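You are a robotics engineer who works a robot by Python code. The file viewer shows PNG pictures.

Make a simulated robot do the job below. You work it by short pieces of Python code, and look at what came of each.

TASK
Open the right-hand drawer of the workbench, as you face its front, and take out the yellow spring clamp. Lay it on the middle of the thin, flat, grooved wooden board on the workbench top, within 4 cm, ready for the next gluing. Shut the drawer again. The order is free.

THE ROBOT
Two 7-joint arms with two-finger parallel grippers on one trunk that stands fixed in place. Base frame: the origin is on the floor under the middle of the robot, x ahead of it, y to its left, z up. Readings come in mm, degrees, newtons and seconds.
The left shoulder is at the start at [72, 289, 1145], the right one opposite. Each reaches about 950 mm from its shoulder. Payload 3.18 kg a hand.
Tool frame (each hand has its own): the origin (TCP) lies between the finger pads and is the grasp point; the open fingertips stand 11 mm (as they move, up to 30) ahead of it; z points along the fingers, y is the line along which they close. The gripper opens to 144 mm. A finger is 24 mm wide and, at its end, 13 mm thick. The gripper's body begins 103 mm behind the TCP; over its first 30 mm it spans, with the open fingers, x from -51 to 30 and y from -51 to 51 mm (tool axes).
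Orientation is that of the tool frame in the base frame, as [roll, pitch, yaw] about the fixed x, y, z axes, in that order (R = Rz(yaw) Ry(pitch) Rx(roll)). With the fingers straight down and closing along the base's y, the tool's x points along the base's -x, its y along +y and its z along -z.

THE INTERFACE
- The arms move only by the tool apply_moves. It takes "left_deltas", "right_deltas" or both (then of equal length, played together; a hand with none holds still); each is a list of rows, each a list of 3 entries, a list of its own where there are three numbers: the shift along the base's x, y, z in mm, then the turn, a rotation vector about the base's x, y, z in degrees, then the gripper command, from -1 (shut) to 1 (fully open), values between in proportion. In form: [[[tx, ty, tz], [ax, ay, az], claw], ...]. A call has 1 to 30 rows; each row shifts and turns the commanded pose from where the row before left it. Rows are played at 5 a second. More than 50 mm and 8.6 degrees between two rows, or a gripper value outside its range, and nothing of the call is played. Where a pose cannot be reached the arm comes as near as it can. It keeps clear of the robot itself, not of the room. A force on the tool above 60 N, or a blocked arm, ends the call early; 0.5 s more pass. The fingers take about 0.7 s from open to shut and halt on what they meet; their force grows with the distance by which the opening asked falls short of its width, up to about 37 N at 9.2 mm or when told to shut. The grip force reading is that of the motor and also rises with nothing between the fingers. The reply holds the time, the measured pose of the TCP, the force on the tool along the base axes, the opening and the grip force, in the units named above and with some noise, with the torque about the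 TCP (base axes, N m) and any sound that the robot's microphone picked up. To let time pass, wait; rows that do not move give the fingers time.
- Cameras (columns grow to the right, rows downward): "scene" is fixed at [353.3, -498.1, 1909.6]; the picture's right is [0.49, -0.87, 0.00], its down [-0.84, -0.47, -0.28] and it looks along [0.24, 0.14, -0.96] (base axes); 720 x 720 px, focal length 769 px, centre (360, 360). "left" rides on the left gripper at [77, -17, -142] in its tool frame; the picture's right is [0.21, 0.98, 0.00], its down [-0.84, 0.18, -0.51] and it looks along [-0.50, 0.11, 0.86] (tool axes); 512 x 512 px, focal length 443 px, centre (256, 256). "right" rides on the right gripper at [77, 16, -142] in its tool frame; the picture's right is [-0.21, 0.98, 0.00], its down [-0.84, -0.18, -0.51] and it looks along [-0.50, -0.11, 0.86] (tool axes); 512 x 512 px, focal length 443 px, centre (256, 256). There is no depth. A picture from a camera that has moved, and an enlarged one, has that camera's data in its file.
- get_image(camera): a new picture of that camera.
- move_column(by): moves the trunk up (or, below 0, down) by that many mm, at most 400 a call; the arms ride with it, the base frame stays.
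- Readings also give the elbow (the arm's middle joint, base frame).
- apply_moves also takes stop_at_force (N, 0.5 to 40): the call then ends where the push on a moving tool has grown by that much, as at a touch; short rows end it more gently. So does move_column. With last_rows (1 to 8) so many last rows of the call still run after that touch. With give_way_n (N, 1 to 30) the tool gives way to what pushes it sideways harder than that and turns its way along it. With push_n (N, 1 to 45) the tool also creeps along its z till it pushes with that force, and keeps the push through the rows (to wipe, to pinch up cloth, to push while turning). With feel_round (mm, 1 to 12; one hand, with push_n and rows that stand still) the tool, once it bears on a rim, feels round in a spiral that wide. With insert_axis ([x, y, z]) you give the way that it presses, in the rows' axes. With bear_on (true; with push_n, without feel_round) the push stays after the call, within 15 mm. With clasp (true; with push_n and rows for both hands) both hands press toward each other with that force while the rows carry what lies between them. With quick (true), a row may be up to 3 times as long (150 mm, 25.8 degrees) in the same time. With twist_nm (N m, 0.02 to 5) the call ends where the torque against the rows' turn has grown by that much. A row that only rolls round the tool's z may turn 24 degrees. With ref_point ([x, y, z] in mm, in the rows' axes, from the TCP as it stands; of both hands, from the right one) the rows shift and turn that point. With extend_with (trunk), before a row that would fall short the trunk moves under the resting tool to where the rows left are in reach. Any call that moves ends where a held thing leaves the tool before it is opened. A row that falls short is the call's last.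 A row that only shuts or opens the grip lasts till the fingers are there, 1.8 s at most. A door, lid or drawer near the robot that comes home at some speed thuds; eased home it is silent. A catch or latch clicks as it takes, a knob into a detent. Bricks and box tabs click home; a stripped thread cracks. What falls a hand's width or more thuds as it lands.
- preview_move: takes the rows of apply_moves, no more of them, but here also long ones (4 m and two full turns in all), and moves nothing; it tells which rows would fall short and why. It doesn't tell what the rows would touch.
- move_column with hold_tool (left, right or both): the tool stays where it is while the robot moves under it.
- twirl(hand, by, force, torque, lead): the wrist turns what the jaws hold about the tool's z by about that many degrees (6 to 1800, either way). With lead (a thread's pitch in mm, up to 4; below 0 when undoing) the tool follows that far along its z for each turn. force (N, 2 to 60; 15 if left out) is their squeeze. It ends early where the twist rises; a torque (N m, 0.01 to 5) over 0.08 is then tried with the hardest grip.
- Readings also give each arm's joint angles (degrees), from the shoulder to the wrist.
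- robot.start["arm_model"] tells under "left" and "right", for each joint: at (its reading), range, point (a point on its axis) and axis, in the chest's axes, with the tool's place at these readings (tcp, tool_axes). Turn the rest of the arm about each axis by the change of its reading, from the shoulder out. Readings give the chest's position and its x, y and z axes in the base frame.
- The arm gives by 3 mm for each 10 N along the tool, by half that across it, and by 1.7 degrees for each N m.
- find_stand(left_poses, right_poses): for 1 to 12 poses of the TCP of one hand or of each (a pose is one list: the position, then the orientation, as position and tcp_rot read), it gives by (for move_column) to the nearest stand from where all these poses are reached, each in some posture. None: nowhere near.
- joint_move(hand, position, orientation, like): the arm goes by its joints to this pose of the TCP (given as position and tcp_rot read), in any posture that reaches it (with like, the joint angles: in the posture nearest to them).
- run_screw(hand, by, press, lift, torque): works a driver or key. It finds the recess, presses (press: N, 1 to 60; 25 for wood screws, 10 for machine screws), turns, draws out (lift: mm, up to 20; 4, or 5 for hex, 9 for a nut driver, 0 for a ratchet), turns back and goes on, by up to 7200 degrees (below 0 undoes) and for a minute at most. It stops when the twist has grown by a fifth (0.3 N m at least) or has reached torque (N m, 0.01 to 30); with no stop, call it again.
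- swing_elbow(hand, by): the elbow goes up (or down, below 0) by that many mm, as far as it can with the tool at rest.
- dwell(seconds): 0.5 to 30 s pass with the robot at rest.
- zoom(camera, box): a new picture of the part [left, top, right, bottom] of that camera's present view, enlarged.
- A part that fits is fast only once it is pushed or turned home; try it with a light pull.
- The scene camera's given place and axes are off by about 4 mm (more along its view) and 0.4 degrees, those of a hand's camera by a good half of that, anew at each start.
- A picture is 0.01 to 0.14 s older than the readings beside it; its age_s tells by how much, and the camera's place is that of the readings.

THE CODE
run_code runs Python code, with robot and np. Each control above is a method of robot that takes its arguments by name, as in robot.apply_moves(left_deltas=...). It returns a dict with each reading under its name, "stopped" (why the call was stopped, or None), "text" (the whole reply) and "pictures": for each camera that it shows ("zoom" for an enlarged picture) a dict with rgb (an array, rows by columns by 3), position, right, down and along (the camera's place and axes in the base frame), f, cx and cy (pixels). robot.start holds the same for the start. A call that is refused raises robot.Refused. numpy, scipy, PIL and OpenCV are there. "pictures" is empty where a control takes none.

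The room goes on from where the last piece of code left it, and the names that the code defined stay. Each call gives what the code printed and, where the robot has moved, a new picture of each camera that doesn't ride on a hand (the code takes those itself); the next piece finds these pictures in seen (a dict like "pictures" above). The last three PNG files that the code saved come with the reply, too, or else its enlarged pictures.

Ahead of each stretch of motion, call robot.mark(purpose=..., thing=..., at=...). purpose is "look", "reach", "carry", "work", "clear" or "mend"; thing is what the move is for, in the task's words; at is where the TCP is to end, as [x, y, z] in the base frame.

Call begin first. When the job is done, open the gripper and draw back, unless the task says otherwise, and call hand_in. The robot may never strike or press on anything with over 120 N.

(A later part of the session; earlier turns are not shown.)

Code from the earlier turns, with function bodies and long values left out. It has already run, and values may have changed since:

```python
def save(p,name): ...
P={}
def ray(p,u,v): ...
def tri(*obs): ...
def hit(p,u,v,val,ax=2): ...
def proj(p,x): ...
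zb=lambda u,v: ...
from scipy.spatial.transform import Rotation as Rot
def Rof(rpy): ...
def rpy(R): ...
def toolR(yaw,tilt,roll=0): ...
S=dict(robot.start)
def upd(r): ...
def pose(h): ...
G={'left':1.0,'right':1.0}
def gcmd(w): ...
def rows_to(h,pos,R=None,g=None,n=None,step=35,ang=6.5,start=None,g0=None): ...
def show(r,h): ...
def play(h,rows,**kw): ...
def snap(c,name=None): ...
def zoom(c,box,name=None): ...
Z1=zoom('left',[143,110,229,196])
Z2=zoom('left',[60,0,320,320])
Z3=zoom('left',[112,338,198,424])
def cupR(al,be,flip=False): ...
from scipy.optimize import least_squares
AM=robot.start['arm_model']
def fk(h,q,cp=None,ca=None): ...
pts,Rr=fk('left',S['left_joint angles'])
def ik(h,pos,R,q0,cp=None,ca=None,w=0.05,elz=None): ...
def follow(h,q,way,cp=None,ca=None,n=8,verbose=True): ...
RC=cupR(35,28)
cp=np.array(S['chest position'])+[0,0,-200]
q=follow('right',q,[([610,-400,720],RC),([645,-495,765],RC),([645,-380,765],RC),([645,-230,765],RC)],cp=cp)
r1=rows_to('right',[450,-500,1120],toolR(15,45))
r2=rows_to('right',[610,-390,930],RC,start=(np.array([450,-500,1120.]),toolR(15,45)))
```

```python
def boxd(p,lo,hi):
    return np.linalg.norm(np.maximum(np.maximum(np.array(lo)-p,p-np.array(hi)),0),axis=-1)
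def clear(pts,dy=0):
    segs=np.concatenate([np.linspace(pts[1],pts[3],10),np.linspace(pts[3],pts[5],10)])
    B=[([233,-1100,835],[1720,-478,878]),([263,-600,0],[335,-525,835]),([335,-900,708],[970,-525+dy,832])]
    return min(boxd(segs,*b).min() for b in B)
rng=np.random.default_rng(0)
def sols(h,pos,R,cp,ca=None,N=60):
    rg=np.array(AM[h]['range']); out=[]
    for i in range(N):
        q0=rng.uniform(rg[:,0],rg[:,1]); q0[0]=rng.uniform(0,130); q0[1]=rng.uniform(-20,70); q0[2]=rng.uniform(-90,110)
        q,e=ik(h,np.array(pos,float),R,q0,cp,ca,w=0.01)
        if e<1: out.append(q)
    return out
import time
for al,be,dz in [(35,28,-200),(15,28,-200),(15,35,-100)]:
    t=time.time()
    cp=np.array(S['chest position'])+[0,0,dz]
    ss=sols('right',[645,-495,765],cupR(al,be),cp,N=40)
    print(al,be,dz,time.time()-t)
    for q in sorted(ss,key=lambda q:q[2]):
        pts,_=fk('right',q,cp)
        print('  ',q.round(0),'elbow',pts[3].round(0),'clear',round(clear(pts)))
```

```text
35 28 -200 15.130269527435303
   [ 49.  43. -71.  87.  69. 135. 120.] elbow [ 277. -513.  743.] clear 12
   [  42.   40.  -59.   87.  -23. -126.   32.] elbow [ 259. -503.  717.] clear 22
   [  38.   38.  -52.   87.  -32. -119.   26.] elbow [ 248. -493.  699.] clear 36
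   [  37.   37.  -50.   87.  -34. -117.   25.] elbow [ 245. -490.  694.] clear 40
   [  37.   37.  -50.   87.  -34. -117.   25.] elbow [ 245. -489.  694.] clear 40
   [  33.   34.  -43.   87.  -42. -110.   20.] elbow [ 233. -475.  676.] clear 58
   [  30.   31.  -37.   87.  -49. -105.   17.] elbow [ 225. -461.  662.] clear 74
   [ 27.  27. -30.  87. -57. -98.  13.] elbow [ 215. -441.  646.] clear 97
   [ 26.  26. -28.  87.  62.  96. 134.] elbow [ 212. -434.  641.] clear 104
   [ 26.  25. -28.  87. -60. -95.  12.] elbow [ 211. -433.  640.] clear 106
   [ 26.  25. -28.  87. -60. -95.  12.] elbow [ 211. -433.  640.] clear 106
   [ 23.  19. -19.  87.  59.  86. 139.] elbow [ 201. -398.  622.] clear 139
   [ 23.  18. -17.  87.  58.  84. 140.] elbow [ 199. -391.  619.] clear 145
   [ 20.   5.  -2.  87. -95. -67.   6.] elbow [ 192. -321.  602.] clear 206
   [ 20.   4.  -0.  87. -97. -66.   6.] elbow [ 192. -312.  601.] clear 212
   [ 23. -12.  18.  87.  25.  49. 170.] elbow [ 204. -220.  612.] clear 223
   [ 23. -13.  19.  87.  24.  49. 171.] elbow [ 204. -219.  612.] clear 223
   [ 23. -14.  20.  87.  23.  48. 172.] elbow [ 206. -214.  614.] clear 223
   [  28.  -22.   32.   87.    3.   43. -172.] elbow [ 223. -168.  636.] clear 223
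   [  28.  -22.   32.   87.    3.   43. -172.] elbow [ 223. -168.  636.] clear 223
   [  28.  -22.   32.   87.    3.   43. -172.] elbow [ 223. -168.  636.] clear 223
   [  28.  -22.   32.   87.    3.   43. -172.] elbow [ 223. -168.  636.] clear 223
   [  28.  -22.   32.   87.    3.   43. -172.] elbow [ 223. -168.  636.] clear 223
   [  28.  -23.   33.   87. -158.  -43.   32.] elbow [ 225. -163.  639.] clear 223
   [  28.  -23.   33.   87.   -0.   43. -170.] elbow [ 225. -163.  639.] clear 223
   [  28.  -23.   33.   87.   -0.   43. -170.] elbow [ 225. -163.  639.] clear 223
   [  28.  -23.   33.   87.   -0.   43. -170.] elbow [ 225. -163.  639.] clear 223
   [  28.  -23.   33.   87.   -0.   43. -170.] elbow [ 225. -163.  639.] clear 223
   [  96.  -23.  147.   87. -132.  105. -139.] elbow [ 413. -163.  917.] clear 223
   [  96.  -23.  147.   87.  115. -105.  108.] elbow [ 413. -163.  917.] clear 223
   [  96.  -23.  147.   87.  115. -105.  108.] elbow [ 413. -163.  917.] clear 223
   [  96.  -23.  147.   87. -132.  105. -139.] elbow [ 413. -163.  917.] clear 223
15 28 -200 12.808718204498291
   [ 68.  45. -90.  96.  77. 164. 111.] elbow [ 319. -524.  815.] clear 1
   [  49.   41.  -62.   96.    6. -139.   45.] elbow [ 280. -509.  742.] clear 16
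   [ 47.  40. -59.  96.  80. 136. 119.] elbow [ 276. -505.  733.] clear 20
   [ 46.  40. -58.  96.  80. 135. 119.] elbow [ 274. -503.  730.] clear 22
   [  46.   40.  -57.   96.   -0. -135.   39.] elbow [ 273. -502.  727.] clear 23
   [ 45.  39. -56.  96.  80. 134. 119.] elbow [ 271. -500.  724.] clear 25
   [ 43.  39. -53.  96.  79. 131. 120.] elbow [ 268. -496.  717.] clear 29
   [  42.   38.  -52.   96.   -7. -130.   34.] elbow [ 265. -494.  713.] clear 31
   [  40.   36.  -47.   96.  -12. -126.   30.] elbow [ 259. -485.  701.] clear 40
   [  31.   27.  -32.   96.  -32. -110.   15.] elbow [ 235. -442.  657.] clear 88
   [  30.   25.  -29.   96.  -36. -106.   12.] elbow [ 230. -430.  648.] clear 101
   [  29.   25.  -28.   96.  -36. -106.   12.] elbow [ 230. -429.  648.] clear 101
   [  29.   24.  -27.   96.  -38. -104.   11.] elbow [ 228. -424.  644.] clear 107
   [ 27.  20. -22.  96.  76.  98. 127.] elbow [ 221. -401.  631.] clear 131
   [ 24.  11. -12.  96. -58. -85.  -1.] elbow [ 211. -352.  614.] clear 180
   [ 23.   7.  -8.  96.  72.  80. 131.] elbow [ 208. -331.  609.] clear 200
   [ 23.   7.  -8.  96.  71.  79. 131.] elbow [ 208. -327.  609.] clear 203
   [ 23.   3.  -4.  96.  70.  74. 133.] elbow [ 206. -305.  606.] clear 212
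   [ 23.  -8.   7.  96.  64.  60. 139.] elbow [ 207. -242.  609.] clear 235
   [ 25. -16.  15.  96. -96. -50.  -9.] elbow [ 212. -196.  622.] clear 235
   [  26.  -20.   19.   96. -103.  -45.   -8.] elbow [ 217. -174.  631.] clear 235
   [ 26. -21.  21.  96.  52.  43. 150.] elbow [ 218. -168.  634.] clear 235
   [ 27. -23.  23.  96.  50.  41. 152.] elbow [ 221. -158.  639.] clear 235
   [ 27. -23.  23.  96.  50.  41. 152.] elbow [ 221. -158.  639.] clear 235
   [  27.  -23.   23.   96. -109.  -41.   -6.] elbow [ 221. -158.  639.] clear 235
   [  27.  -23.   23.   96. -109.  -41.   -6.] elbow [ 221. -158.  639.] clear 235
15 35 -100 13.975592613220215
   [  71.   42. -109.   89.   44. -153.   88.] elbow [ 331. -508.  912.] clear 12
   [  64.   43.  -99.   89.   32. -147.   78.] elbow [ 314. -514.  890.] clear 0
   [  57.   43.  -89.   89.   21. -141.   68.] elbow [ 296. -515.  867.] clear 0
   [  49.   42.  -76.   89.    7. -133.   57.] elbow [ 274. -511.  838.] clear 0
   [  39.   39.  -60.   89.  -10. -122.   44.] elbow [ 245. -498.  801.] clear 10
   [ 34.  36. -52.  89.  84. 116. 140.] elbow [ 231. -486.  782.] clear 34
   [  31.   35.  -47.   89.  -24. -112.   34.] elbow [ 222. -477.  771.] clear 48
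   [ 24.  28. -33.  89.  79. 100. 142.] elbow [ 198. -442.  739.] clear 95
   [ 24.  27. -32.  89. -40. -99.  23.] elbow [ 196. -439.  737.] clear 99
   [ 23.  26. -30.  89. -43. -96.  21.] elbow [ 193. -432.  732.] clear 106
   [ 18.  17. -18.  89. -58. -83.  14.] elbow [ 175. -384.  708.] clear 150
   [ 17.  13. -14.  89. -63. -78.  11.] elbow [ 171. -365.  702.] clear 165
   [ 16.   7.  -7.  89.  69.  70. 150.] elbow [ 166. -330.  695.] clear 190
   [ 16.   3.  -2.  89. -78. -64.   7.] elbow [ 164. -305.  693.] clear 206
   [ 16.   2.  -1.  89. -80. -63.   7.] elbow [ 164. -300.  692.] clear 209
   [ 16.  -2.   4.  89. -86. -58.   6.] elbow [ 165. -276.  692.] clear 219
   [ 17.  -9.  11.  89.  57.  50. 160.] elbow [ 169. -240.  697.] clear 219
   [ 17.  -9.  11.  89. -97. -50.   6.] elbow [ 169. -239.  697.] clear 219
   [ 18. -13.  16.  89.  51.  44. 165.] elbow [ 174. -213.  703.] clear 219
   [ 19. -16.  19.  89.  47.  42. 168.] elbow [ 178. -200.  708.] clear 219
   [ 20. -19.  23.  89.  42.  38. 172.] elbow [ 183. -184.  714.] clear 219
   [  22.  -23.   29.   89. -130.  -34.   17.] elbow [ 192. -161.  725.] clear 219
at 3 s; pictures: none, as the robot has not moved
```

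```python
RC=cupR(35,28)
pre=np.array([590,-370,915.])
qn=np.array(S['right_joint angles'])
qp,e=ik('right',pre,RC,np.array([22,0,-10,80,45,85,130.]),w=0.05)
print(qp.round(0),e)
def jpath(qa,qb,cp=None,n=10,dy=0):
    for s in np.linspace(0,1,n+1):
        q=qa+(qb-qa)*s; pts,Rr=fk('right',q,cp)
        print(round(s,1),'tcp',pts[-1].round(0),'z',Rr.as_matrix()[:,2].round(2),'wrist',pts[5].round(0),'elbow',pts[3].round(0),'clr',round(clear(pts,dy)))
jpath(qn,qp)
```

```text
[ 14.   2. -18.  88.  38.  89. 139.] 0.00967847087536393
0.0 tcp [ 206. -695. 1137.] z [-0.  0. -1.] wrist [ 206. -695. 1388.] elbow [ 378. -420. 1295.] clr 353
0.1 tcp [ 197. -708. 1170.] z [-0.26 -0.17 -0.95] wrist [ 262. -666. 1408.] elbow [ 403. -409. 1241.] clr 338
0.2 tcp [ 208. -713. 1208.] z [-0.49 -0.33 -0.81] wrist [ 330. -630. 1410.] elbow [ 418. -398. 1182.] clr 314
0.3 tcp [ 240. -708. 1243.] z [-0.65 -0.48 -0.59] wrist [ 404. -587. 1390.] elbow [ 423. -385. 1120.] clr 260
0.4 tcp [ 293. -693. 1265.] z [-0.72 -0.61 -0.32] wrist [ 474. -539. 1345.] elbow [ 416. -373. 1058.] clr 208
0.5 tcp [ 360. -666. 1268.] z [-0.7  -0.72 -0.04] wrist [ 534. -486. 1278.] elbow [ 397. -360.  996.] clr 167
0.6 tcp [ 433. -628. 1245.] z [-0.57 -0.79  0.22] wrist [ 576. -429. 1190.] elbow [ 367. -346.  939.] clr 145
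0.7 tcp [ 503. -579. 1195.] z [-0.36 -0.83  0.42] wrist [ 593. -370. 1090.] elbow [ 326. -333.  887.] clr 145
0.8 tcp [ 558. -519. 1120.] z [-0.1  -0.83  0.54] wrist [ 582. -309.  983.] elbow [ 275. -319.  844.] clr 159
0.9 tcp [ 590. -448. 1023.] z [ 0.19 -0.8   0.57] wrist [ 541. -248.  880.] elbow [ 216. -305.  810.] clr 175
1.0 tcp [ 590. -370.  915.] z [ 0.47 -0.72  0.51] wrist [ 472. -189.  788.] elbow [ 151. -292.  789.] clr 208
at 3 s; pictures: none, as the robot has not moved
```

```python
pre=np.array([590,-365,960.])
qp,e=ik('right',pre,RC,np.array([18,0,-14,90,40,85,139.]),w=0.05)
print(qp.round(0),e)
robot.mark(purpose='reach',thing='pull of the right-hand drawer',at=pre.tolist())
try:
    r=upd(robot.joint_move(hand='right',position=pre.tolist(),orientation=rpy(RC),like=qp.round(1).tolist())); show(r,'right')
    R1=snap('right','right1.png'); L2=snap('left','left2.png')
except robot.Refused as ex: print('refused',ex)
```

```text
[ 14.  -1. -16.  95.  40.  82. 135.] 0.008510221914140938
refused it found no way there; nothing moved
at 3 s; pictures: scene
```

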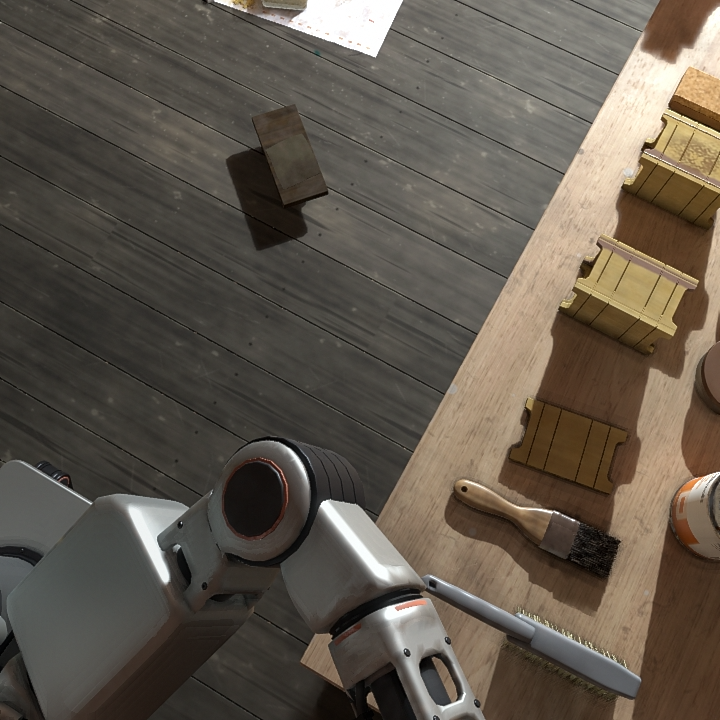

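```python
def rows_from(poses,h,g1=None,g0=None,start=None):
    p0,Ra=start if start else pose(h); g0=G[h] if g0 is None else g0; g1=g0 if g1 is None else g1
    rows=[]
    for i,(p,R) in enumerate(poses):
        rows.append([(np.array(p)-p0).tolist(),(R*Ra.inv()).as_rotvec(degrees=True).tolist(),float(g0+(g1-g0)*(i+1)/len(poses))]); p0,Ra=np.array(p,float),R
    return rows
def jposes(qa,qb,n,cp=None):
    out=[]
    for s in np.linspace(0,1,n+1)[1:]:
        pts,Rr=fk('right',qa+(qb-qa)*s,cp); out.append((pts[-1],Rr))
    return out
def dev(ps,a):
    b=ps[-1][0]; u=(b-a)/np.linalg.norm(b-a)
    return max(np.linalg.norm((p-a)-u*np.clip((p-a)@u,0,np.linalg.norm(b-a))) for p,_ in ps)
ps=jposes(qn,qp,28); rows=rows_from(ps,'right')
print('dev',dev(ps,pose('right')[0]),max(np.linalg.norm(r[0]) for r in rows),max(np.linalg.norm(r[1]) for r in rows))
print(robot.preview_move(right_deltas=rows)['text'])
for pz in [(590,-365,1050),(600,-400,1100),(600,-400,1000)]:
    q2,e=ik('right',np.array(pz,float),RC,qp)
    print(pz,q2.round(0),dev(jposes(qn,q2,20),pose('right')[0]))
```

```text
dev 198.59658465275 46.5857273397888 7.616011971761027
every row is in reach
(590, -365, 1050) [ 17.  -3. -15. 106.  48.  73. 124.] 185.39268707521464
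(600, -400, 1100) [ 22.  -0. -11. 110.  58.  68. 118.] 182.00778564492975
(600, -400, 1000) [ 16.   2. -13. 100.  48.  76. 132.] 192.94533633171187
at 3 s; pictures: scene
```

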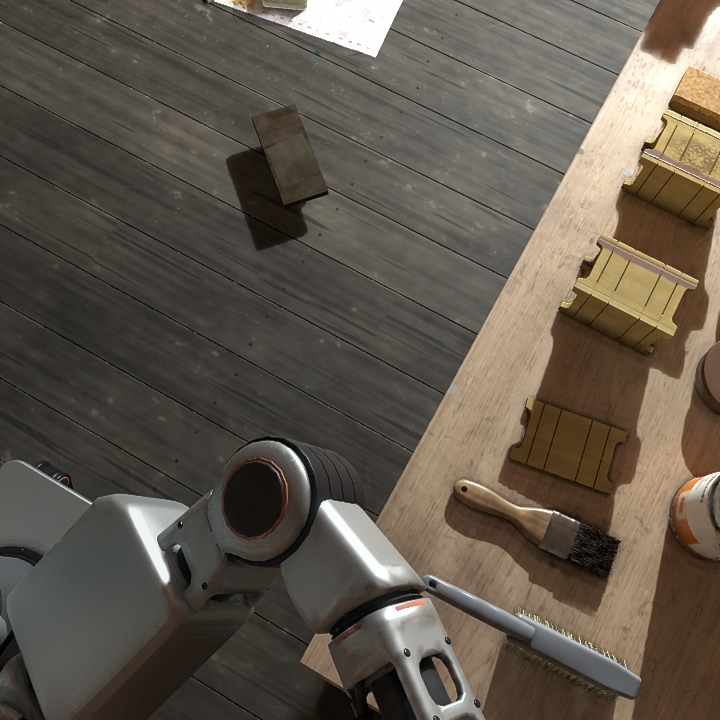

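```python
p0=pose('right')[0]
for k in [0,0.4,0.6]:
    ps=jposes(qn,qp,24)
    ps2=[]
    for i,(p,R) in enumerate(ps):
        s=(i+1)/24
        line=p0+(pre-p0)*s+np.array([0,0,70*np.sin(np.pi*s)])
        ps2.append((p*(1-k)+line*k,R))
    q=qn.copy(); print('k',k)
    for i,(p,R) in enumerate(ps2):
        q,e=ik('right',p,R,q)
        if i%4==3:
            pts,_=fk('right',q); print('  ',p.round(0),q.round(0),pts[3].round(0),round(clear(pts)))
    rows=rows_from(ps2,'right'); print(robot.preview_move(right_deltas=rows)['text'],max(np.linalg.norm(r[0]) for r in rows),max(np.linalg.norm(r[1]) for r in rows))
```

```text
k 0
   [ 198. -710. 1193.] [ 99.  17.  47. 100.  19. 129.  22.] [ 412. -414. 1184.] 311
   [ 246. -701. 1250.] [ 80.  18.  30.  99.  23. 128.  37.] [ 406. -418. 1074.] 205
   [ 345. -663. 1272.] [ 63.  22.  11.  98.  28. 127.  53.] [ 369. -428.  985.] 118
   [ 464. -594. 1230.] [ 49.  25.  -9.  97.  34. 128.  70.] [ 320. -439.  923.] 60
   [ 559. -493. 1119.] [ 39.  27. -31.  96.  40. 128.  87.] [ 275. -440.  882.] 38
   [ 590. -365.  960.] [ 32.  26. -52.  95.  48. 129. 106.] [ 236. -424.  848.] 54
every row is in reach 54.24492724039161 8.85736267419498
k 0.4
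   [ 227. -682. 1173.] [ 95.  11.  47. 104.  17. 131.  23.] [ 425. -380. 1162.] 301
   [ 282. -655. 1206.] [ 74.  10.  30. 103.  17. 131.  40.] [ 411. -365. 1036.] 194
   [ 366. -610. 1211.] [ 56.  12.  11. 101.  19. 132.  55.] [ 361. -373.  940.] 122
   [ 463. -546. 1170.] [ 43.  18.  -9.  98.  24. 132.  70.] [ 303. -396.  884.] 82
   [ 546. -464. 1081.] [ 35.  23. -31.  96.  33. 132.  86.] [ 261. -418.  861.] 60
   [ 590. -365.  960.] [ 33.  26. -54.  95.  48. 131. 105.] [ 240. -427.  852.] 51
every row is in reach 41.62521889247598 8.85736267419498
k 0.6
   [ 241. -668. 1163.] [ 94.   8.  48. 105.  16. 132.  24.] [ 429. -363. 1152.] 297
   [ 299. -631. 1183.] [ 71.   5.  30. 104.  14. 133.  42.] [ 411. -337. 1019.] 199
   [ 377. -583. 1180.] [ 53.   8.  11. 101.  14. 134.  57.] [ 355. -344.  922.] 141
   [ 463. -522. 1140.] [ 40.  14.  -9.  97.  18. 134.  71.] [ 294. -372.  868.] 106
   [ 539. -449. 1062.] [ 33.  21. -32.  95.  30. 134.  86.] [ 253. -405.  850.] 73
   [ 590. -365.  960.] [ 33.  26. -54.  95.  47. 131. 105.] [ 241. -428.  853.] 50
every row is in reach 35.880517167410154 8.85736267419498
at 3 s; pictures: scene
```

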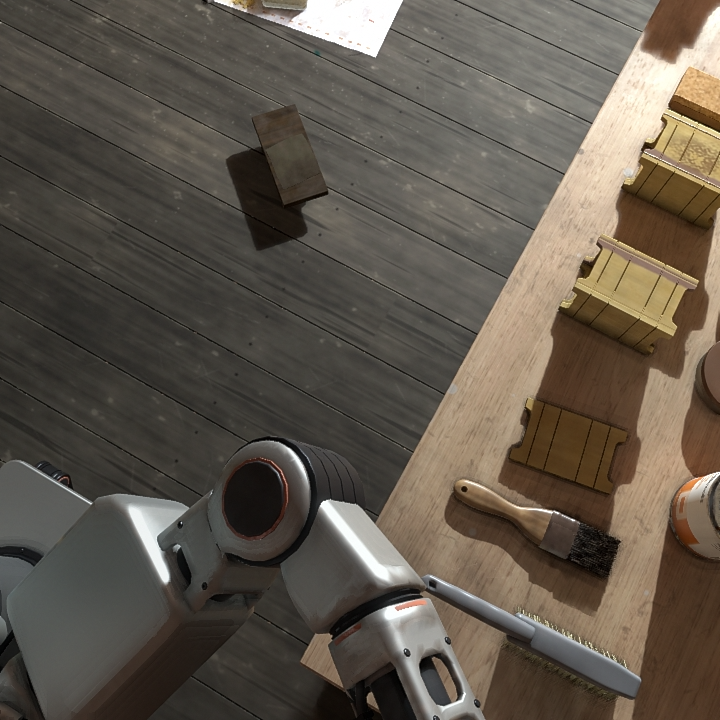

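```python
ps=jposes(qn,qp,26); ps2=[]
for i,(p,R) in enumerate(ps):
    s=(i+1)/26
    ps2.append((p*0.4+0.6*(p0+(pre-p0)*s+np.array([0,0,70*np.sin(np.pi*s)])),R))
rows=rows_from(ps2[:10],'right',g1=gcmd(46))
robot.mark(purpose='reach',thing='pull of the right-hand drawer',at=pre.tolist())
r=play('right',rows)
qa=np.array(S['right_joint angles'])
mins=min(clear(fk('right',qa+(qp-qa)*s)[0]) for s in np.linspace(0,1,11)); print('clear',mins,'dev',dev(jposes(qa,qp,20),pose('right')[0]))
if mins>120 and not r['stopped']:
    try:
        r=upd(robot.joint_move(hand='right',position=pre.tolist(),orientation=rpy(RC),like=qp.round(1).tolist())); show(r,'right')
    except robot.Refused as ex: print('refused',ex)
R1=snap('right','right1.png'); L2=snap('left','left2.png')
```

```text
stopped: None
  position [321.6, -618.6, 1185.6]
  tcp_rot [-112.5, -18.8, 137.4]
  contact_force [0.3, 0.2, -0.7]
  torque [0.01, -0.02, 0.0]
  grip_width 46.2
  finger_force 0.0
  joint angles [65.5, 5.3, 24.5, 103.1, 13.5, 133.0, 47.7]
  elbow [397.3, -335.4, 985.0]
  time 5.1
  right joints allow a turn about the tool's z of [150.0, -30.0]
  trunk travel left (down, up) [-227.0, 142.0]
  chest position [51.5, -0.5, 1147.6]
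clear 161.8992050943694 dev 77.05749026640716
refused it found no way there; nothing moved
at 5 s; pictures: scene, right1.png, left2.png
```

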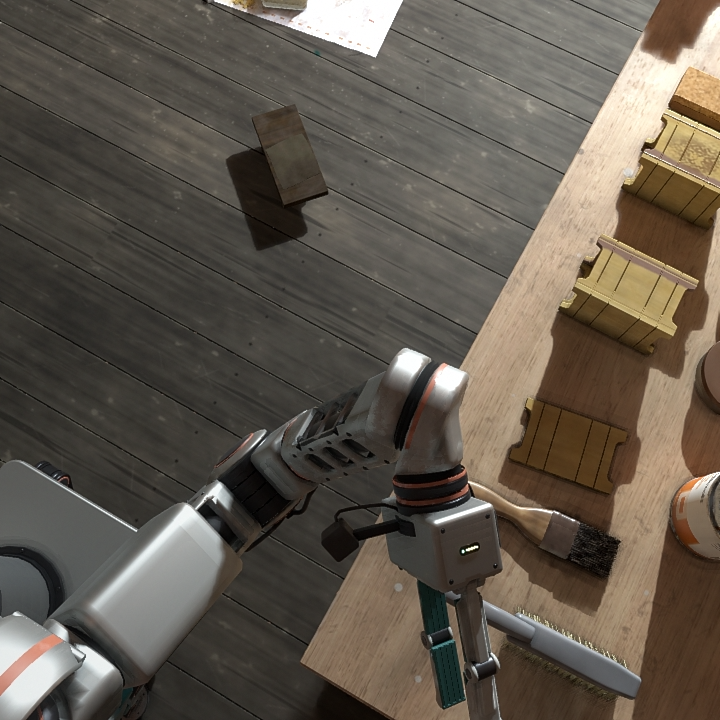

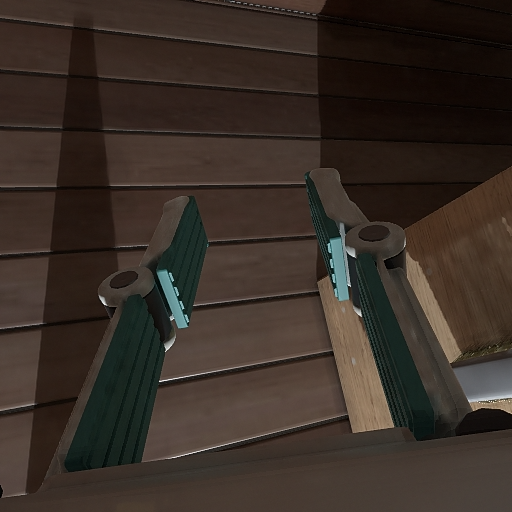

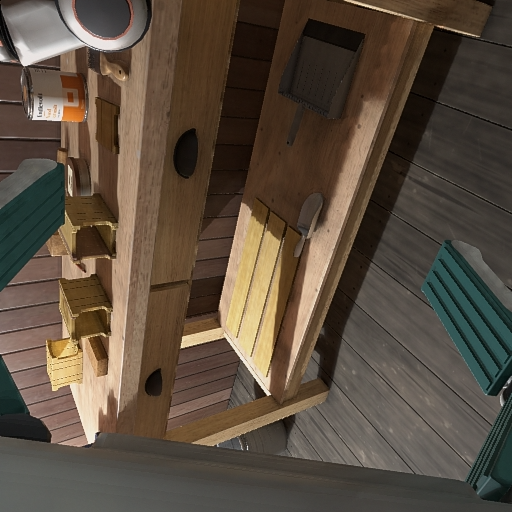

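```python
def ik_j3(pos,R,j3,q0,cp=None,ca=None):
    rg=np.array(AM['right']['range'])
    def f(q):
        p,Rr=fk('right',q,cp,ca)
        return np.concatenate([p[-1]-pos,5*(Rr*R.inv()).as_rotvec(degrees=True),[3*(q[2]-j3)]])
    s=least_squares(f,np.clip(q0,rg[:,0]+.1,rg[:,1]-.1),bounds=(rg[:,0],rg[:,1])); return s.x,np.linalg.norm(s.fun)
for pz in [pre,np.array([600,-400,980.])]:
  for j3 in [-5,-15,-25,-30,-35,-40]:
    q,e=ik_j3(pz,RC,j3,qp); pts,_=fk('right',q)
    print(pz,q.round(0),round(e,1),pts[3].round(0),round(min(clear(fk('right',qa+(q-qa)*s)[0]) for s in np.linspace(0,1,11))))
```

```text
[ 590. -365.  960.] [ 12. -12.  -5.  95.  31.  69. 147.] 0.0 [ 138. -213.  794.] 173
[ 590. -365.  960.] [ 14.  -2. -15.  95.  39.  81. 136.] 0.0 [ 149. -271.  789.] 163
[ 590. -365.  960.] [ 17.   8. -25.  95.  45.  93. 127.] 0.0 [ 168. -325.  795.] 147
[ 590. -365.  960.] [ 19.  12. -30.  95.  46. 100. 123.] 0.0 [ 179. -348.  802.] 133
[ 590. -365.  960.] [ 22.  16. -35.  95.  48. 106. 119.] 0.0 [ 192. -370.  810.] 114
[ 590. -365.  960.] [ 24.  19. -40.  95.  48. 113. 115.] 0.0 [ 204. -388.  820.] 95
[ 600. -400.  980.] [ 14.  -6.  -5.  97.  39.  68. 143.] 0.0 [ 152. -246.  792.] 168
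[ 600. -400.  980.] [ 16.   4. -15.  97.  47.  80. 133.] 0.0 [ 162. -306.  792.] 152
[ 600. -400.  980.] [ 19.  13. -25.  97.  51.  93. 125.] 0.0 [ 180. -360.  804.] 123
[ 600. -400.  980.] [ 21.  17. -30.  97.  53. 100. 122.] 0.0 [ 190. -383.  813.] 102
[ 600. -400.  980.] [ 24.  21. -35.  97.  53. 106. 118.] 0.0 [ 201. -403.  824.] 82
[ 600. -400.  980.] [ 27.  24. -40.  97.  54. 112. 115.] 0.0 [ 213. -421.  836.] 60
at 5 s; pictures: none, as the robot has not moved
```

```python
for j3 in [-26,-32]:
    q,e=ik_j3(pre,RC,j3,qp)
    try:
        r=upd(robot.joint_move(hand='right',position=pre.tolist(),orientation=rpy(RC),like=q.round(1).tolist())); show(r,'right')
        R1=snap('right','right1.png'); L2=snap('left','left2.png')
        break
    except robot.Refused as ex: print(j3,'refused',ex)
```

```text
-26 refused it found no way there; nothing moved
-32 refused it found no way there; nothing moved
at 5 s; pictures: scene
```

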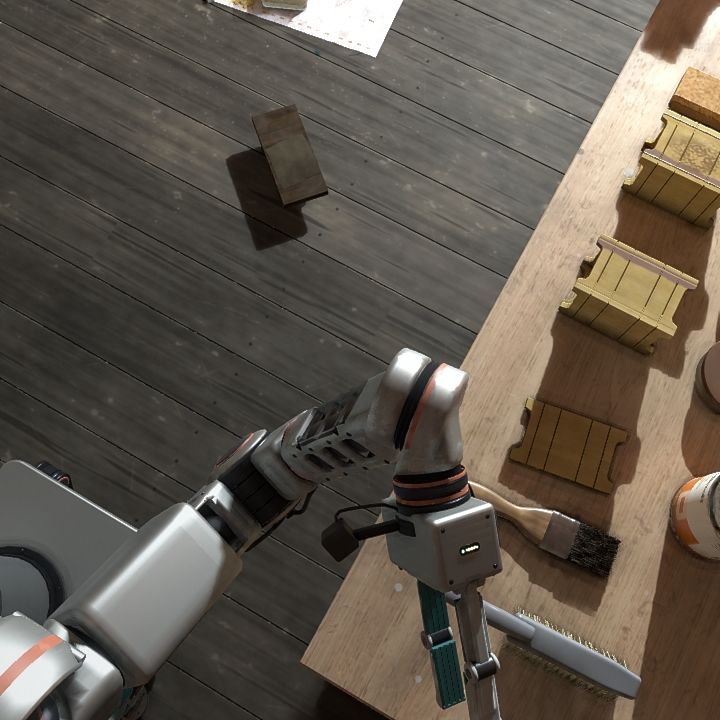

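```python
cp=np.array(S['chest position'])+[0,0,-200]
for al in [0,-15]:
  for j3 in [-5,-15]:
    pm=np.array([600,-375,960.]); Rm=cupR(al,28)
    q,e=ik_j3(pm,Rm,j3,qp); pts,_=fk('right',q)
    print(al,j3,q.round(0),round(e,1),pts[3].round(0),round(min(clear(fk('right',qa+(q-qa)*s)[0]) for s in np.linspace(0,1,11))),dev(jposes(qa,q,20),pose('right')[0]))
    follow('right',q,[([615,-440,730],RC),([645,-495,765],RC),([645,-230,765],RC)],cp=cp)
```

```text
0 -5 [ 19. -21.  -5. 106.  62.  76. 126.] 0.0 [ 175. -158.  821.] 179 58.96761944458651
[ 615 -440  730] q [ 16.   3.  -9.  88.  43.  77. 146.] e 0.0 elbow [ 163. -306.  592.] wrist [ 497. -259.  603.]
[ 645 -495  765] q [ 21.   8.  -5.  87.  51.  71. 147.] e 0.0 elbow [ 192. -337.  604.] wrist [ 527. -314.  638.]
[ 645 -230  765] q [ 25. -17. -17.  73.  24.  91. 135.] e 0.0 elbow [ 214. -174.  629.] wrist [527. -49. 638.]
0 -15 [ 21.  -8. -15. 106.  65.  94. 119.] 0.0 [ 192. -229.  806.] 174 67.8265400865812
[ 615 -440  730] q [ 18.  13. -20.  88.  50.  90. 138.] e 0.0 elbow [ 175. -360.  603.] wrist [ 497. -259.  603.]
[ 645 -495  765] q [ 23.  18. -17.  87.  58.  84. 139.] e 0.0 elbow [ 200. -393.  620.] wrist [ 527. -314.  638.]
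[ 645 -230  765] q [ 28. -10. -27.  73.  31. 100. 127.] e 0.0 elbow [ 232. -211.  627.] wrist [527. -49. 638.]
-15 -5 [ 23. -21.  -5. 111.  72.  88. 115.] 0.0 [ 201. -154.  831.] 179 59.095359280198714
[ 615 -440  730] q [ 17.   8. -14.  88.  46.  83. 142.] e 0.0 elbow [ 168. -332.  596.] wrist [ 497. -259.  603.]
[ 645 -495  765] q [ 21.  13. -11.  87.  55.  77. 143.] e 0.0 elbow [ 195. -365.  610.] wrist [ 527. -314.  638.]
[ 645 -230  765] q [ 27. -14. -22.  73.  27.  95. 131.] e 0.0 elbow [ 222. -192.  627.] wrist [527. -49. 638.]
-15 -15 [ 26.  -8. -15. 111.  72. 108. 109.] 0.0 [ 220. -232.  817.] 175 67.74218208981713
[ 615 -440  730] q [ 21.  18. -27.  88.  52.  97. 134.] e 0.0 elbow [ 186. -388.  613.] wrist [ 497. -259.  603.]
[ 645 -495  765] q [ 25.  24. -25.  87.  61.  92. 136.] e 0.0 elbow [ 208. -422.  634.] wrist [ 527. -314.  638.]
[ 645 -230  765] q [ 30.  -7. -33.  73.  34. 105. 122.] e 0.0 elbow [ 243. -231.  628.] wrist [527. -49. 638.]
at 5 s; pictures: none, as the robot has not moved
```

```python
done=False
for pm,al,j3 in [([600,-385,960.],10,-17),([600,-385,960.],0,-17),([600,-385,1000.],-15,-13)]:
    pm=np.array(pm); Rm=cupR(al,28); q,e=ik_j3(pm,Rm,j3,qp)
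    c=min(clear(fk('right',qa+(q-qa)*s)[0]) for s in np.linspace(0,1,11)); print(q.round(0),c)
    if c<130: continue
    robot.mark(purpose='reach',thing='pull of the right-hand drawer',at=pm.tolist())
    try:
        r=upd(robot.joint_move(hand='right',position=pm.tolist(),orientation=rpy(Rm),like=q.round(1).tolist())); show(r,'right')
        R1=snap('right','right1.png'); L2=snap('left','left2.png')
        break
    except robot.Refused as ex: print(j3,'refused',ex)
```

```text
[ 19.  -3. -17. 103.  61.  91. 123.] 167.17929637746283
-17 refused it found no way there; nothing moved
[ 22.  -4. -17. 107.  67.  98. 117.] 169.31426246049125
stopped: None
  position [600.6, -385.3, 959.7]
  tcp_rot [-90.0, -0.1, -151.7]
  contact_force [-0.1, 0.8, -0.3]
  torque [0.0, 0.01, 0.03]
  grip_width 46.0
  finger_force 0.0
  joint angles [114.1, 13.3, -146.8, 107.3, 126.9, -163.0, 140.1]
  elbow [420.6, -356.3, 1231.3]
  time 16.9
  trunk travel left (down, up) [-227.0, 142.0]
  chest position [51.8, -0.6, 1147.3]
at 17 s; pictures: scene, right1.png, left2.png
```

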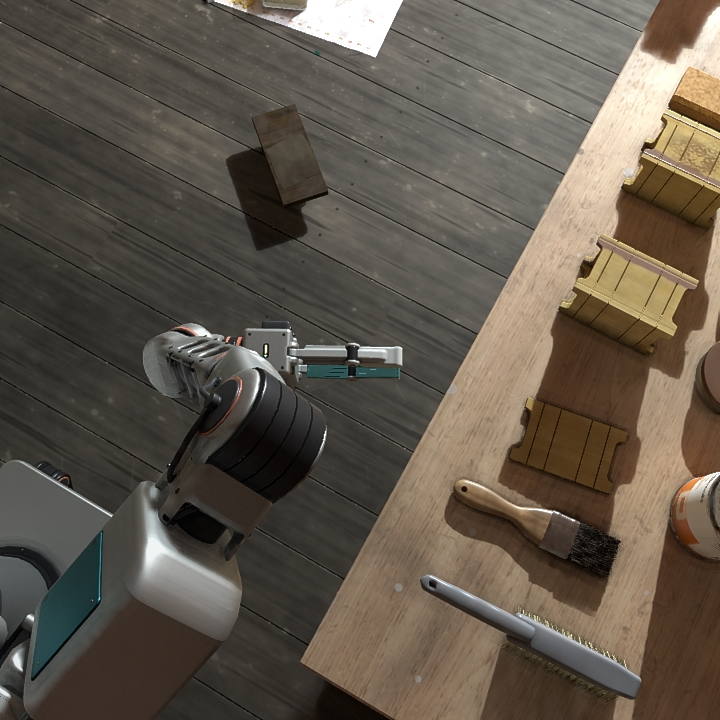

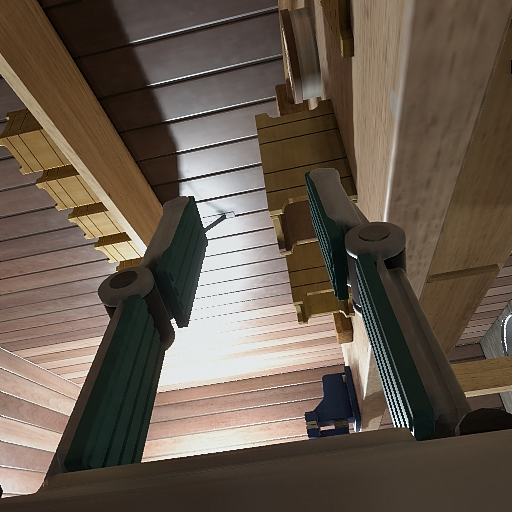

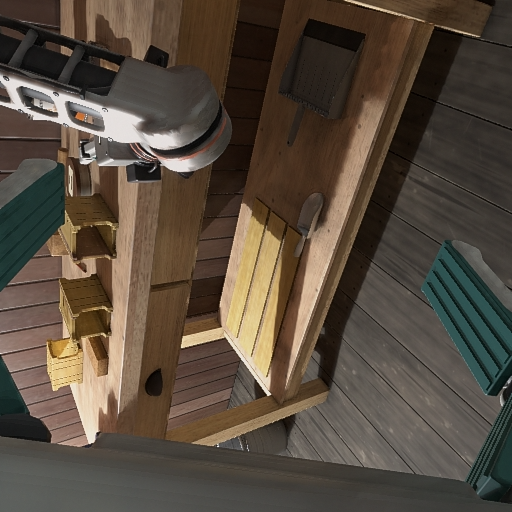

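```python
MR=AM['right']; PT=np.array(MR['point']); AX=np.array(MR['axis']); AX/=np.linalg.norm(AX,axis=1)[:,None]; AT=np.array(MR['at']); RG=np.array(MR['range'])
KK=[np.array([[0,-a[2],a[1]],[a[2],0,-a[0]],[-a[1],a[0],0]]) for a in AX]; KK2=[k@k for k in KK]
TA=np.array(MR['tool_axes']).T; TC=np.array(MR['tcp'])
def fkj(q,cp,ca):
    Rm=ca.copy(); t=cp.copy(); pts=np.zeros((8,3)); ax=np.zeros((7,3)); th=np.radians(q-AT)
    for i in range(7):
        pts[i]=Rm@PT[i]+t; ax[i]=Rm@AX[i]
        Rn=Rm@(np.eye(3)+np.sin(th[i])*KK[i]+(1-np.cos(th[i]))*KK2[i])
        t=pts[i]-Rn@PT[i]; Rm=Rn
    pts[7]=Rm@TC+t
    J=np.r_[np.cross(ax,pts[7]-pts[:7]).T,300*ax.T]
    return pts,Rm@TA,J
def chest(dz=0): return np.array(S['chest position'],float)+[0,0,dz],np.array(S['chest axes'],float).T
def ikf(pos,R,q,ch,fix=None,it=40,lim=True):
    q=np.array(q,float); Rt=R.as_matrix()
    for k in range(it):
        pts,Rm,J=fkj(q,*ch); E=Rt@Rm.T
        w=0.5*np.array([E[2,1]-E[1,2],E[0,2]-E[2,0],E[1,0]-E[0,1]])
        if np.trace(E)<1: w=Rot.from_matrix(E).as_rotvec()
        e=np.r_[pos-pts[7],300*w]
        if np.linalg.norm(e)<0.2: break
        free=np.ones(7,bool)
        if fix is not None: free[fix]=False
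        for _ in range(3):
            Jf=J*free; dq=np.degrees(Jf.T@np.linalg.solve(Jf@Jf.T+100*np.eye(6),e))
            bad=lim&(((q+dq<RG[:,0])&(q<=RG[:,0]+.01))|((q+dq>RG[:,1])&(q>=RG[:,1]-.01)))
            if not bad.any(): break
            free&=~bad
        dq*=min(1,20/max(1e-9,np.abs(dq).max())); q=q+dq
        if lim: q=np.clip(q,RG[:,0],RG[:,1])
    return q,np.linalg.norm(e),pts
def selfmotion(pos,R,q,ch,sign=1,n=200,step=4):
    out=[]; prev=None
    for k in range(n):
        pts,Rm,J=fkj(q,*ch); v=np.linalg.svd(J)[2][-1]
        if prev is None: v*=np.sign(v[2])*sign
        elif v@prev<0: v=-v
        prev=v; q,e,pts=ikf(pos,R,q+step*v,ch,lim=False)
        if (q<RG[:,0]-.5).any() or (q>RG[:,1]+.5).any(): break
        out.append((q.copy(),pts))
    return out
qc=np.array(S['right_joint angles']); pc,Rc=pose('right')
qc,e,_=ikf(pc,Rc,qc,chest()); print(qc.round(1),e)
for q,pts in selfmotion(pc,Rc,qc,chest())[::5]: print(q.round(0),pts[3].round(0),round(clear(pts)))
```

```text
[ 114.    13.4 -146.7  107.   126.7 -163.2  139.9] 0.014398495501935149
at 17 s; pictures: none, as the robot has not moved
```

```python
def selfm(pos,R,q,ch,sign=1,n=200,step=4):
    out=[]; prev=None
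    for k in range(n):
        pts,Rm,J=fkj(q,*ch); v=np.linalg.svd(J)[2][-1]
        if prev is None: v*=np.sign(v[2])*sign
        elif v@prev<0: v=-v
        prev=v; q,e,pts=ikf(pos,R,q+step*v,ch,lim=False)
        out.append((q.copy(),pts))
    return out
for q,pts in selfm(pc,Rc,qc,chest(),n=60)[::3]: print(q.round(0),pts[3].round(0),round(clear(pts)))
def allsol(pos,R,ch,N=80):
    out=[]
    for i in range(N):
        q0=rng.uniform(RG[:,0],RG[:,1]); q0[0]=rng.uniform(0,140); q0[1]=rng.uniform(-20,70); q0[3]=rng.uniform(50,120)
        q,e,pts=ikf(np.array(pos,float),R,q0,ch,it=60)
        if e<1: out.append((q,pts))
    return out
t=time.time()
for dz in [0,-100,-200]:
 for al,be in [(0,30),(0,45),(20,35),(20,45),(30,55)]:
    s=''
    for y in [-495,-380,-260]:
        ss=[(q,p) for q,p in allsol([645,y,765],cupR(al,be),chest(dz),N=50) if q[2]<-90 and clear(p,y+495)>85]
        s+=f' | y{y}: '+(f"{len(ss)} J6min {min(abs(q[5]) for q,p in ss):.0f}" if ss else '-')
    print(dz,al,be,s)
print(time.time()-t)
```

```text
[ 114.   14. -146.  107.  129. -166.  142.] [ 420. -360. 1227.] 301
[ 113.   15. -145.  107.  135. -174.  148.] [ 420. -367. 1222.] 299
[ 113.   15. -144.  107.  141. -181.  155.] [ 420. -369. 1221.] 298
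[ 113.   15. -145.  107.  148. -187.  162.] [ 420. -366. 1223.] 299
[ 114.   14. -146.  107.  156. -194.  169.] [ 420. -361. 1227.] 301
[ 114.   13. -147.  107.  163. -200.  176.] [ 421. -353. 1233.] 305
[ 116.   11. -149.  107.  171. -206.  183.] [ 421. -342. 1240.] 309
[ 117.    9. -152.  107.  178. -211.  189.] [ 420. -329. 1247.] 313
[ 118.    6. -154.  107.  185. -217.  196.] [ 419. -314. 1255.] 317
[ 120.    3. -157.  107.  193. -223.  202.] [ 417. -297. 1263.] 320
[ 121.   -0. -160.  107.  200. -229.  208.] [ 415. -277. 1270.] 323
[ 122.   -4. -163.  107.  207. -236.  213.] [ 411. -256. 1277.] 324
[ 123.   -8. -166.  107.  214. -242.  218.] [ 406. -233. 1281.] 324
[ 124.  -12. -170.  107.  221. -249.  223.] [ 400. -208. 1284.] 324
[ 125.  -17. -173.  107.  227. -256.  227.] [ 392. -181. 1284.] 324
[ 125.  -21. -177.  107.  234. -263.  231.] [ 382. -154. 1282.] 324
[ 125.  -26. -181.  107.  240. -270.  235.] [ 372. -127. 1276.] 324
[ 125.  -32. -186.  107.  247. -277.  238.] [ 360. -101. 1268.] 324
[ 124.  -37. -190.  107.  253. -284.  240.] [ 347.  -76. 1256.] 324
[ 123.  -42. -196.  107.  259. -291.  241.] [ 333.  -53. 1241.] 324
0 0 30  | y-495: 3 J6min 133 | y-380: 6 J6min 141 | y-260: -
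0 0 45  | y-495: 2 J6min 128 | y-380: 7 J6min 140 | y-260: 2 J6min 158
0 20 35  | y-495: 4 J6min 145 | y-380: 3 J6min 160 | y-260: 2 J6min 163
0 20 45  | y-495: - | y-380: 2 J6min 158 | y-260: 3 J6min 164
0 30 55  | y-495: - | y-380: - | y-260: -
-100 0 30  | y-495: 3 J6min 140 | y-380: 5 J6min 147 | y-260: 5 J6min 155
-100 0 45  | y-495: - | y-380: 3 J6min 146 | y-260: 4 J6min 148
-100 20 35  | y-495: - | y-380: - | y-260: -
-100 20 45  | y-495: - | y-380: - | y-260: -
-100 30 55  | y-495: - | y-380: - | y-260: -
-200 0 30  | y-495: - | y-380: 3 J6min 148 | y-260: 1 J6min 164
-200 0 45  | y-495: - | y-380: - | y-260: 3 J6min 142
-200 20 35  | y-495: - | y-380: - | y-260: -
-200 20 45  | y-495: - | y-380: - | y-260: -
-200 30 55  | y-495: - | y-380: - | y-260: -
60.08454489707947
at 17 s; pictures: none, as the robot has not moved
```

```python
def track(q,way,ch,step=25):
    pts,Rm,_=fkj(q,*ch); p0=pts[7]; Ra=Rot.from_matrix(Rm); log=[]
    for pos,R in way:
        pos=np.array(pos,float); rv=(R*Ra.inv()).as_rotvec()
        n=int(max(1,np.ceil(np.linalg.norm(pos-p0)/step),np.ceil(np.degrees(np.linalg.norm(rv))/5)))
        for i in range(1,n+1):
            p=p0+(pos-p0)*i/n
            q,e,pts=ikf(p,Rot.from_rotvec(rv*i/n)*Ra,q,ch,it=12)
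            log.append((p,q.copy(),e,pts))
        p0,Ra=pos,R
    return q,log
t=time.time()
for dz in [0,-40,-80,-120]:
  for al in [0,10,20]:
    s=''
    for be in [20,28,36,44]:
        R=cupR(al,be); zt=R.as_matrix()[:,2]; g=np.array([645,-495,768.])
        q,lg=track(qc,[(np.array([615,-420,790.]),R),(g,R)],chest(dz))
        if lg[-1][2]>1: s+=f' | b{be} no'; continue
        qg=q; cl=clear(lg[-1][3])
        q,lg=track(q,[(g+[0,320,0],R)],chest(dz),step=20)
        ok=[l[2]<1 for l in lg]; m=(ok.index(False) if False in ok else len(ok))*20
        s+=f' | b{be} pull{m} J3 {qg[2]:.0f} J4 {qg[3]:.0f} J6 {qg[5]:.0f} c{cl:.0f}'
    print(dz,al,s)
print(time.time()-t)
```

```text
0 0  | b20 pull320 J3 -123 J4 67 J6 -143 c122 | b28 pull340 J3 -131 J4 76 J6 -138 c116 | b36 pull340 J3 -140 J4 82 J6 -133 c112 | b44 pull340 J3 -147 J4 87 J6 -128 c103
0 10  | b20 pull260 J3 -132 J4 58 J6 -146 c132 | b28 pull340 J3 -138 J4 68 J6 -143 c122 | b36 pull340 J3 -145 J4 75 J6 -139 c116 | b44 pull320 J3 -147 J4 81 J6 -136 c97
0 20  | b20 pull200 J3 -141 J4 46 J6 -146 c146 | b28 pull300 J3 -144 J4 58 J6 -147 c128 | b36 pull180 J3 -147 J4 67 J6 -145 c111 | b44 pull340 J3 -147 J4 75 J6 -142 c89
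-40 0  | b20 pull340 J3 -122 J4 75 J6 -152 c102 | b28 pull340 J3 -129 J4 83 J6 -145 c100 | b36 pull340 J3 -139 J4 89 J6 -137 c100 | b44 pull320 J3 -147 J4 94 J6 -131 c94
-40 10  | b20 pull200 J3 -131 J4 67 J6 -156 c113 | b28 pull340 J3 -136 J4 76 J6 -151 c105 | b36 pull340 J3 -144 J4 83 J6 -144 c101 | b44 pull320 J3 -147 J4 89 J6 -140 c87
-40 20  | b20 pull40 J3 -140 J4 58 J6 -159 c125 | b28 pull40 J3 -142 J4 68 J6 -157 c108 | b36 pull60 J3 -147 J4 76 J6 -152 c99 | b44 pull320 J3 -147 J4 83 J6 -147 c76
-80 0  | b20 pull320 J3 -123 J4 81 J6 -159 c88 | b28 pull340 J3 -128 J4 89 J6 -150 c84 | b36 pull340 J3 -137 J4 95 J6 -141 c86 | b44 pull320 J3 -147 J4 100 J6 -133 c84
-80 10  | b20 pull100 J3 -136 J4 75 J6 -163 c108 | b28 pull100 J3 -136 J4 83 J6 -158 c91 | b36 pull120 J3 -144 J4 90 J6 -149 c88 | b44 pull180 J3 -147 J4 95 J6 -142 c76
-80 20  | b20 no | b28 pull0 J3 -147 J4 76 J6 -164 c105 | b36 pull20 J3 -147 J4 84 J6 -159 c86 | b44 pull320 J3 -147 J4 90 J6 -151 c64
-120 0  | b20 pull340 J3 -127 J4 87 J6 -163 c85 | b28 pull340 J3 -127 J4 94 J6 -155 c70 | b36 pull340 J3 -136 J4 100 J6 -144 c71 | b44 pull340 J3 -147 J4 105 J6 -134 c74
-120 10  | b20 pull40 J3 -142 J4 81 J6 -164 c110 | b28 pull60 J3 -140 J4 89 J6 -162 c86 | b36 pull80 J3 -143 J4 96 J6 -153 c76 | b44 pull120 J3 -147 J4 101 J6 -144 c64
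-120 20  | b20 no | b28 no | b36 pull0 J3 -147 J4 91 J6 -164 c74 | b44 pull340 J3 -146 J4 97 J6 -153 c50
6.40586519241333
at 17 s; pictures: none, as the robot has not moved
```

```python
def chain(h,way,g=None,step=35,ang=6.5):
    st=pose(h); rows=[]
    for w in way:
        rows+=rows_to(h,w[0],w[1],start=st,step=step,ang=ang); st=(np.array(w[0],float),w[1])
    return rows
for al,be in [(10,24),(10,28),(15,24),(15,28),(15,32),(20,28),(20,32)]:
    R=cupR(al,be); g=np.array([645,-497,768.])
    way=[([620,-425,765],R),(g,R),(g+[0,300,0],R)]
    rows=chain('right',way,step=40)
    print(al,be,len(rows),robot.preview_move(right_deltas=rows)['text'])
    q,lg=track(qc,way,chest(),step=30)
    print('   ',[int(l[2]) for l in lg], 'minclear',round(min(clear(l[3]) for l in lg)))
```

```text
10 24 18 right hand would fall short: row 2, 3, 17, 18 (row 2: joint 3, 6 at its end (1 is at the shoulder); short by 40.0 mm and 3.0 degrees; the last pose is in reach with the trunk moved by -150.0 mm; with extend_with the robot looks for a place from which the rows are in reach)
    [3, 6, 8, 6, 2, 0, 0, 0, 0, 0, 0, 0, 0, 0, 0, 0, 0, 0, 0, 1] minclear 126
10 28 18 right hand would fall short: row 2, 3, 18 (row 2: joint 3, 6 at its end (1 is at the shoulder); short by 40.0 mm and 3.0 degrees; the last pose is in reach with the trunk moved by -50.0 mm; with extend_with the robot looks for a place from which the rows are in reach)
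    [3, 6, 8, 6, 3, 0, 0, 0, 0, 0, 0, 0, 0, 0, 0, 0, 0, 0, 0, 0] minclear 121
15 24 18 right hand would fall short: row 1, 2, 3, 4, 5, 18 (row 1: joint 3, 6 at its end (1 is at the shoulder); short by 10.0 mm and 1.0 degrees; the last pose is in reach with the trunk moved by -150.0 mm; with extend_with the robot looks for a place from which the rows are in reach)
    [6, 12, 15, 16, 13, 7, 0, 0, 0, 0, 0, 0, 0, 0, 0, 0, 0, 0, 0, 31] minclear 131
15 28 18 right hand would fall short: row 1, 2, 3, 4, 5, 18 (row 1: joint 3, 6 at its end (1 is at the shoulder); short by 10.0 mm and 1.0 degrees; the last pose is in reach with the trunk moved by -50.0 mm; with extend_with the robot looks for a place from which the rows are in reach)
    [6, 12, 15, 16, 13, 7, 0, 0, 0, 0, 0, 0, 0, 0, 0, 0, 0, 0, 0, 0] minclear 125
15 32 18 right hand would fall short: row 1, 2, 3, 4, 5 (row 1: joint 3, 6 at its end (1 is at the shoulder); short by 10.0 mm and 1.0 degrees; another posture of the arm reaches the last pose; with extend_with the robot looks for a place from which the rows are in reach)
    [6, 12, 15, 15, 13, 7, 0, 0, 0, 0, 0, 0, 0, 0, 0, 0, 0, 0, 0, 0] minclear 119
20 28 18 right hand would fall short: row 1, 2, 3, 4, 5, 6, 18 (row 1: joint 3, 6 at its end (1 is at the shoulder); short by 10.0 mm and 2.0 degrees; the last pose is in reach with the trunk moved by -100.0 mm; with extend_with the robot looks for a place from which the rows are in reach)
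    [8, 17, 23, 25, 23, 16, 5, 0, 0, 0, 0, 0, 0, 0, 0, 0, 0, 0, 0, 5] minclear 128
20 32 18 right hand would fall short: row 1, 2, 3, 4, 5, 6 (row 1: joint 3, 6 at its end (1 is at the shoulder); short by 10.0 mm and 2.0 degrees; the last pose is in reach with the trunk moved by -50.0 mm; with extend_with the robot looks for a place from which the rows are in reach)
    [8, 17, 22, 24, 22, 16, 6, 0, 0, 0, 0, 0, 0, 0, 0, 0, 0, 0, 0, 0] minclear 122
at 17 s; pictures: scene
```

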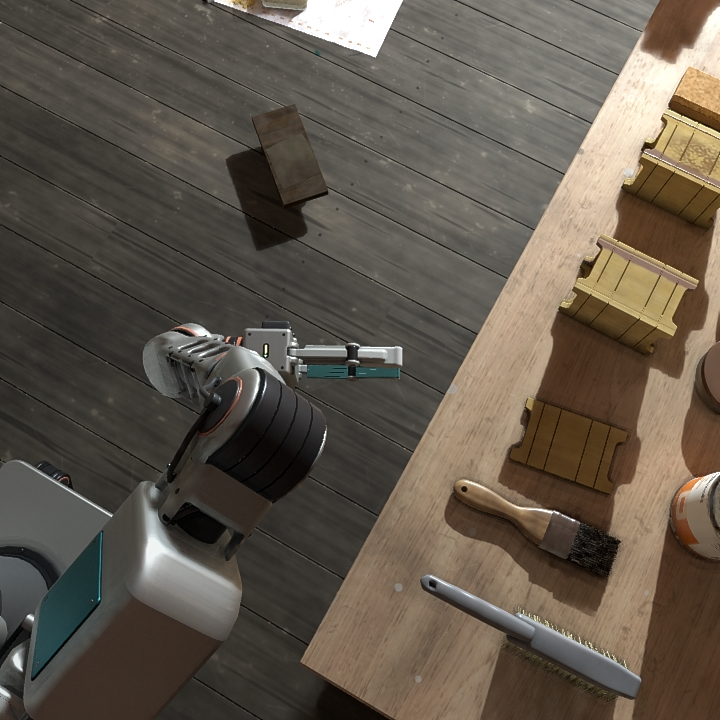

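```python
RC=cupR(18,30); pre=np.array([612,-425,750.])
poses=[]
N=10
for i in range(1,N+1):
    s=i/N; s=s*s*(3-2*s)*0.5+s*0.5
    p=pc+(pre-pc)*np.array([s,s,s]); a=18*np.clip((s-0.4)/0.6,0,1)**1.5
    poses.append((p,cupR(a,28+2*s)))
rows=rows_from(poses,'right')
g=np.array([645,-497,768.])
extra=rows_to('right',g,RC,start=(pre,RC))+rows_to('right',g+[0,270,0],RC,start=(g,RC))
tx=robot.preview_move(right_deltas=rows+extra)['text']; print(tx)
if tx.startswith('every row'):
    robot.mark(purpose='reach',thing='pull of the right-hand drawer',at=pre.tolist())
    r=play('right',rows)
    R2=snap('right','right2.png'); L3=snap('left','left3.png')
```

```text
right hand would fall short: row 7, 8, 9, 10 (row 7: joint 3, 6 at its end (1 is at the shoulder); short by 25.0 mm and 4.0 degrees; another posture of the arm reaches the last pose; with extend_with the robot looks for a place from which the rows are in reach)
at 17 s; pictures: scene
```

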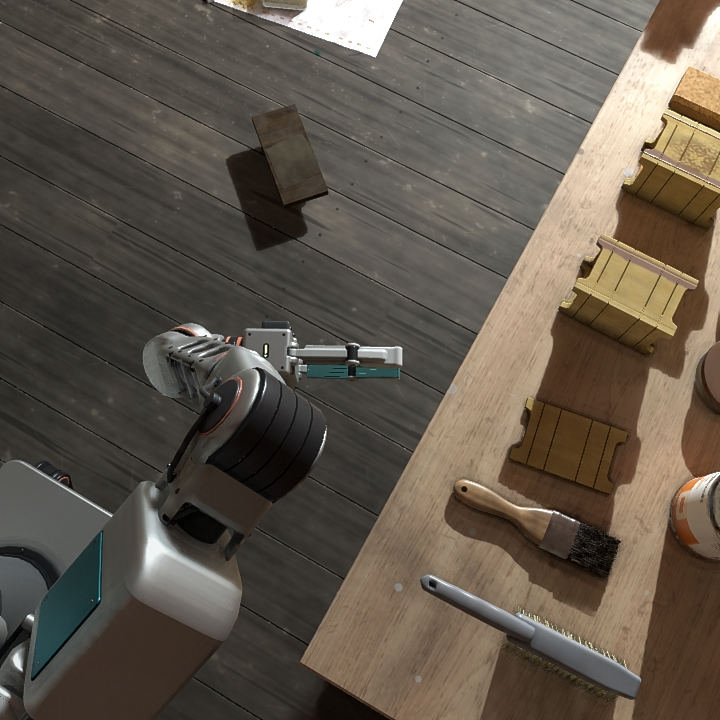

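```python
def approach(pre,a1,be=30,N=10):
    poses=[]
    for i in range(1,N+1):
        s=i/N; s=s*s*(3-2*s)*0.5+s*0.5
        p=pc+(pre-pc)*np.array([s,s,s]); a=a1*np.clip((s-0.3)/0.7,0,1)**1.5
        poses.append((p,cupR(a,28+(be-28)*s)))
    return rows_from(poses,'right')
for pre,a1,a2 in [([620,-430,750],15,15),([620,-430,750],12,15),([620,-430,750],10,16)]:
    pre=np.array(pre,float); rows=approach(pre,a1)
    g=np.array([645,-497,768.])
    extra=rows_to('right',g,cupR(a2,30),start=(pre,cupR(a1,30)))+rows_to('right',g+[0,280,0],cupR(a2,30),start=(g,cupR(a2,30)),step=22)
    print(pre,a1,a2,robot.preview_move(right_deltas=rows+extra)['text'])
```

```text
[ 620. -430.  750.] 15 15 every row is in reach
[ 620. -430.  750.] 12 15 every row is in reach
[ 620. -430.  750.] 10 16 every row is in reach
at 17 s; pictures: scene
```

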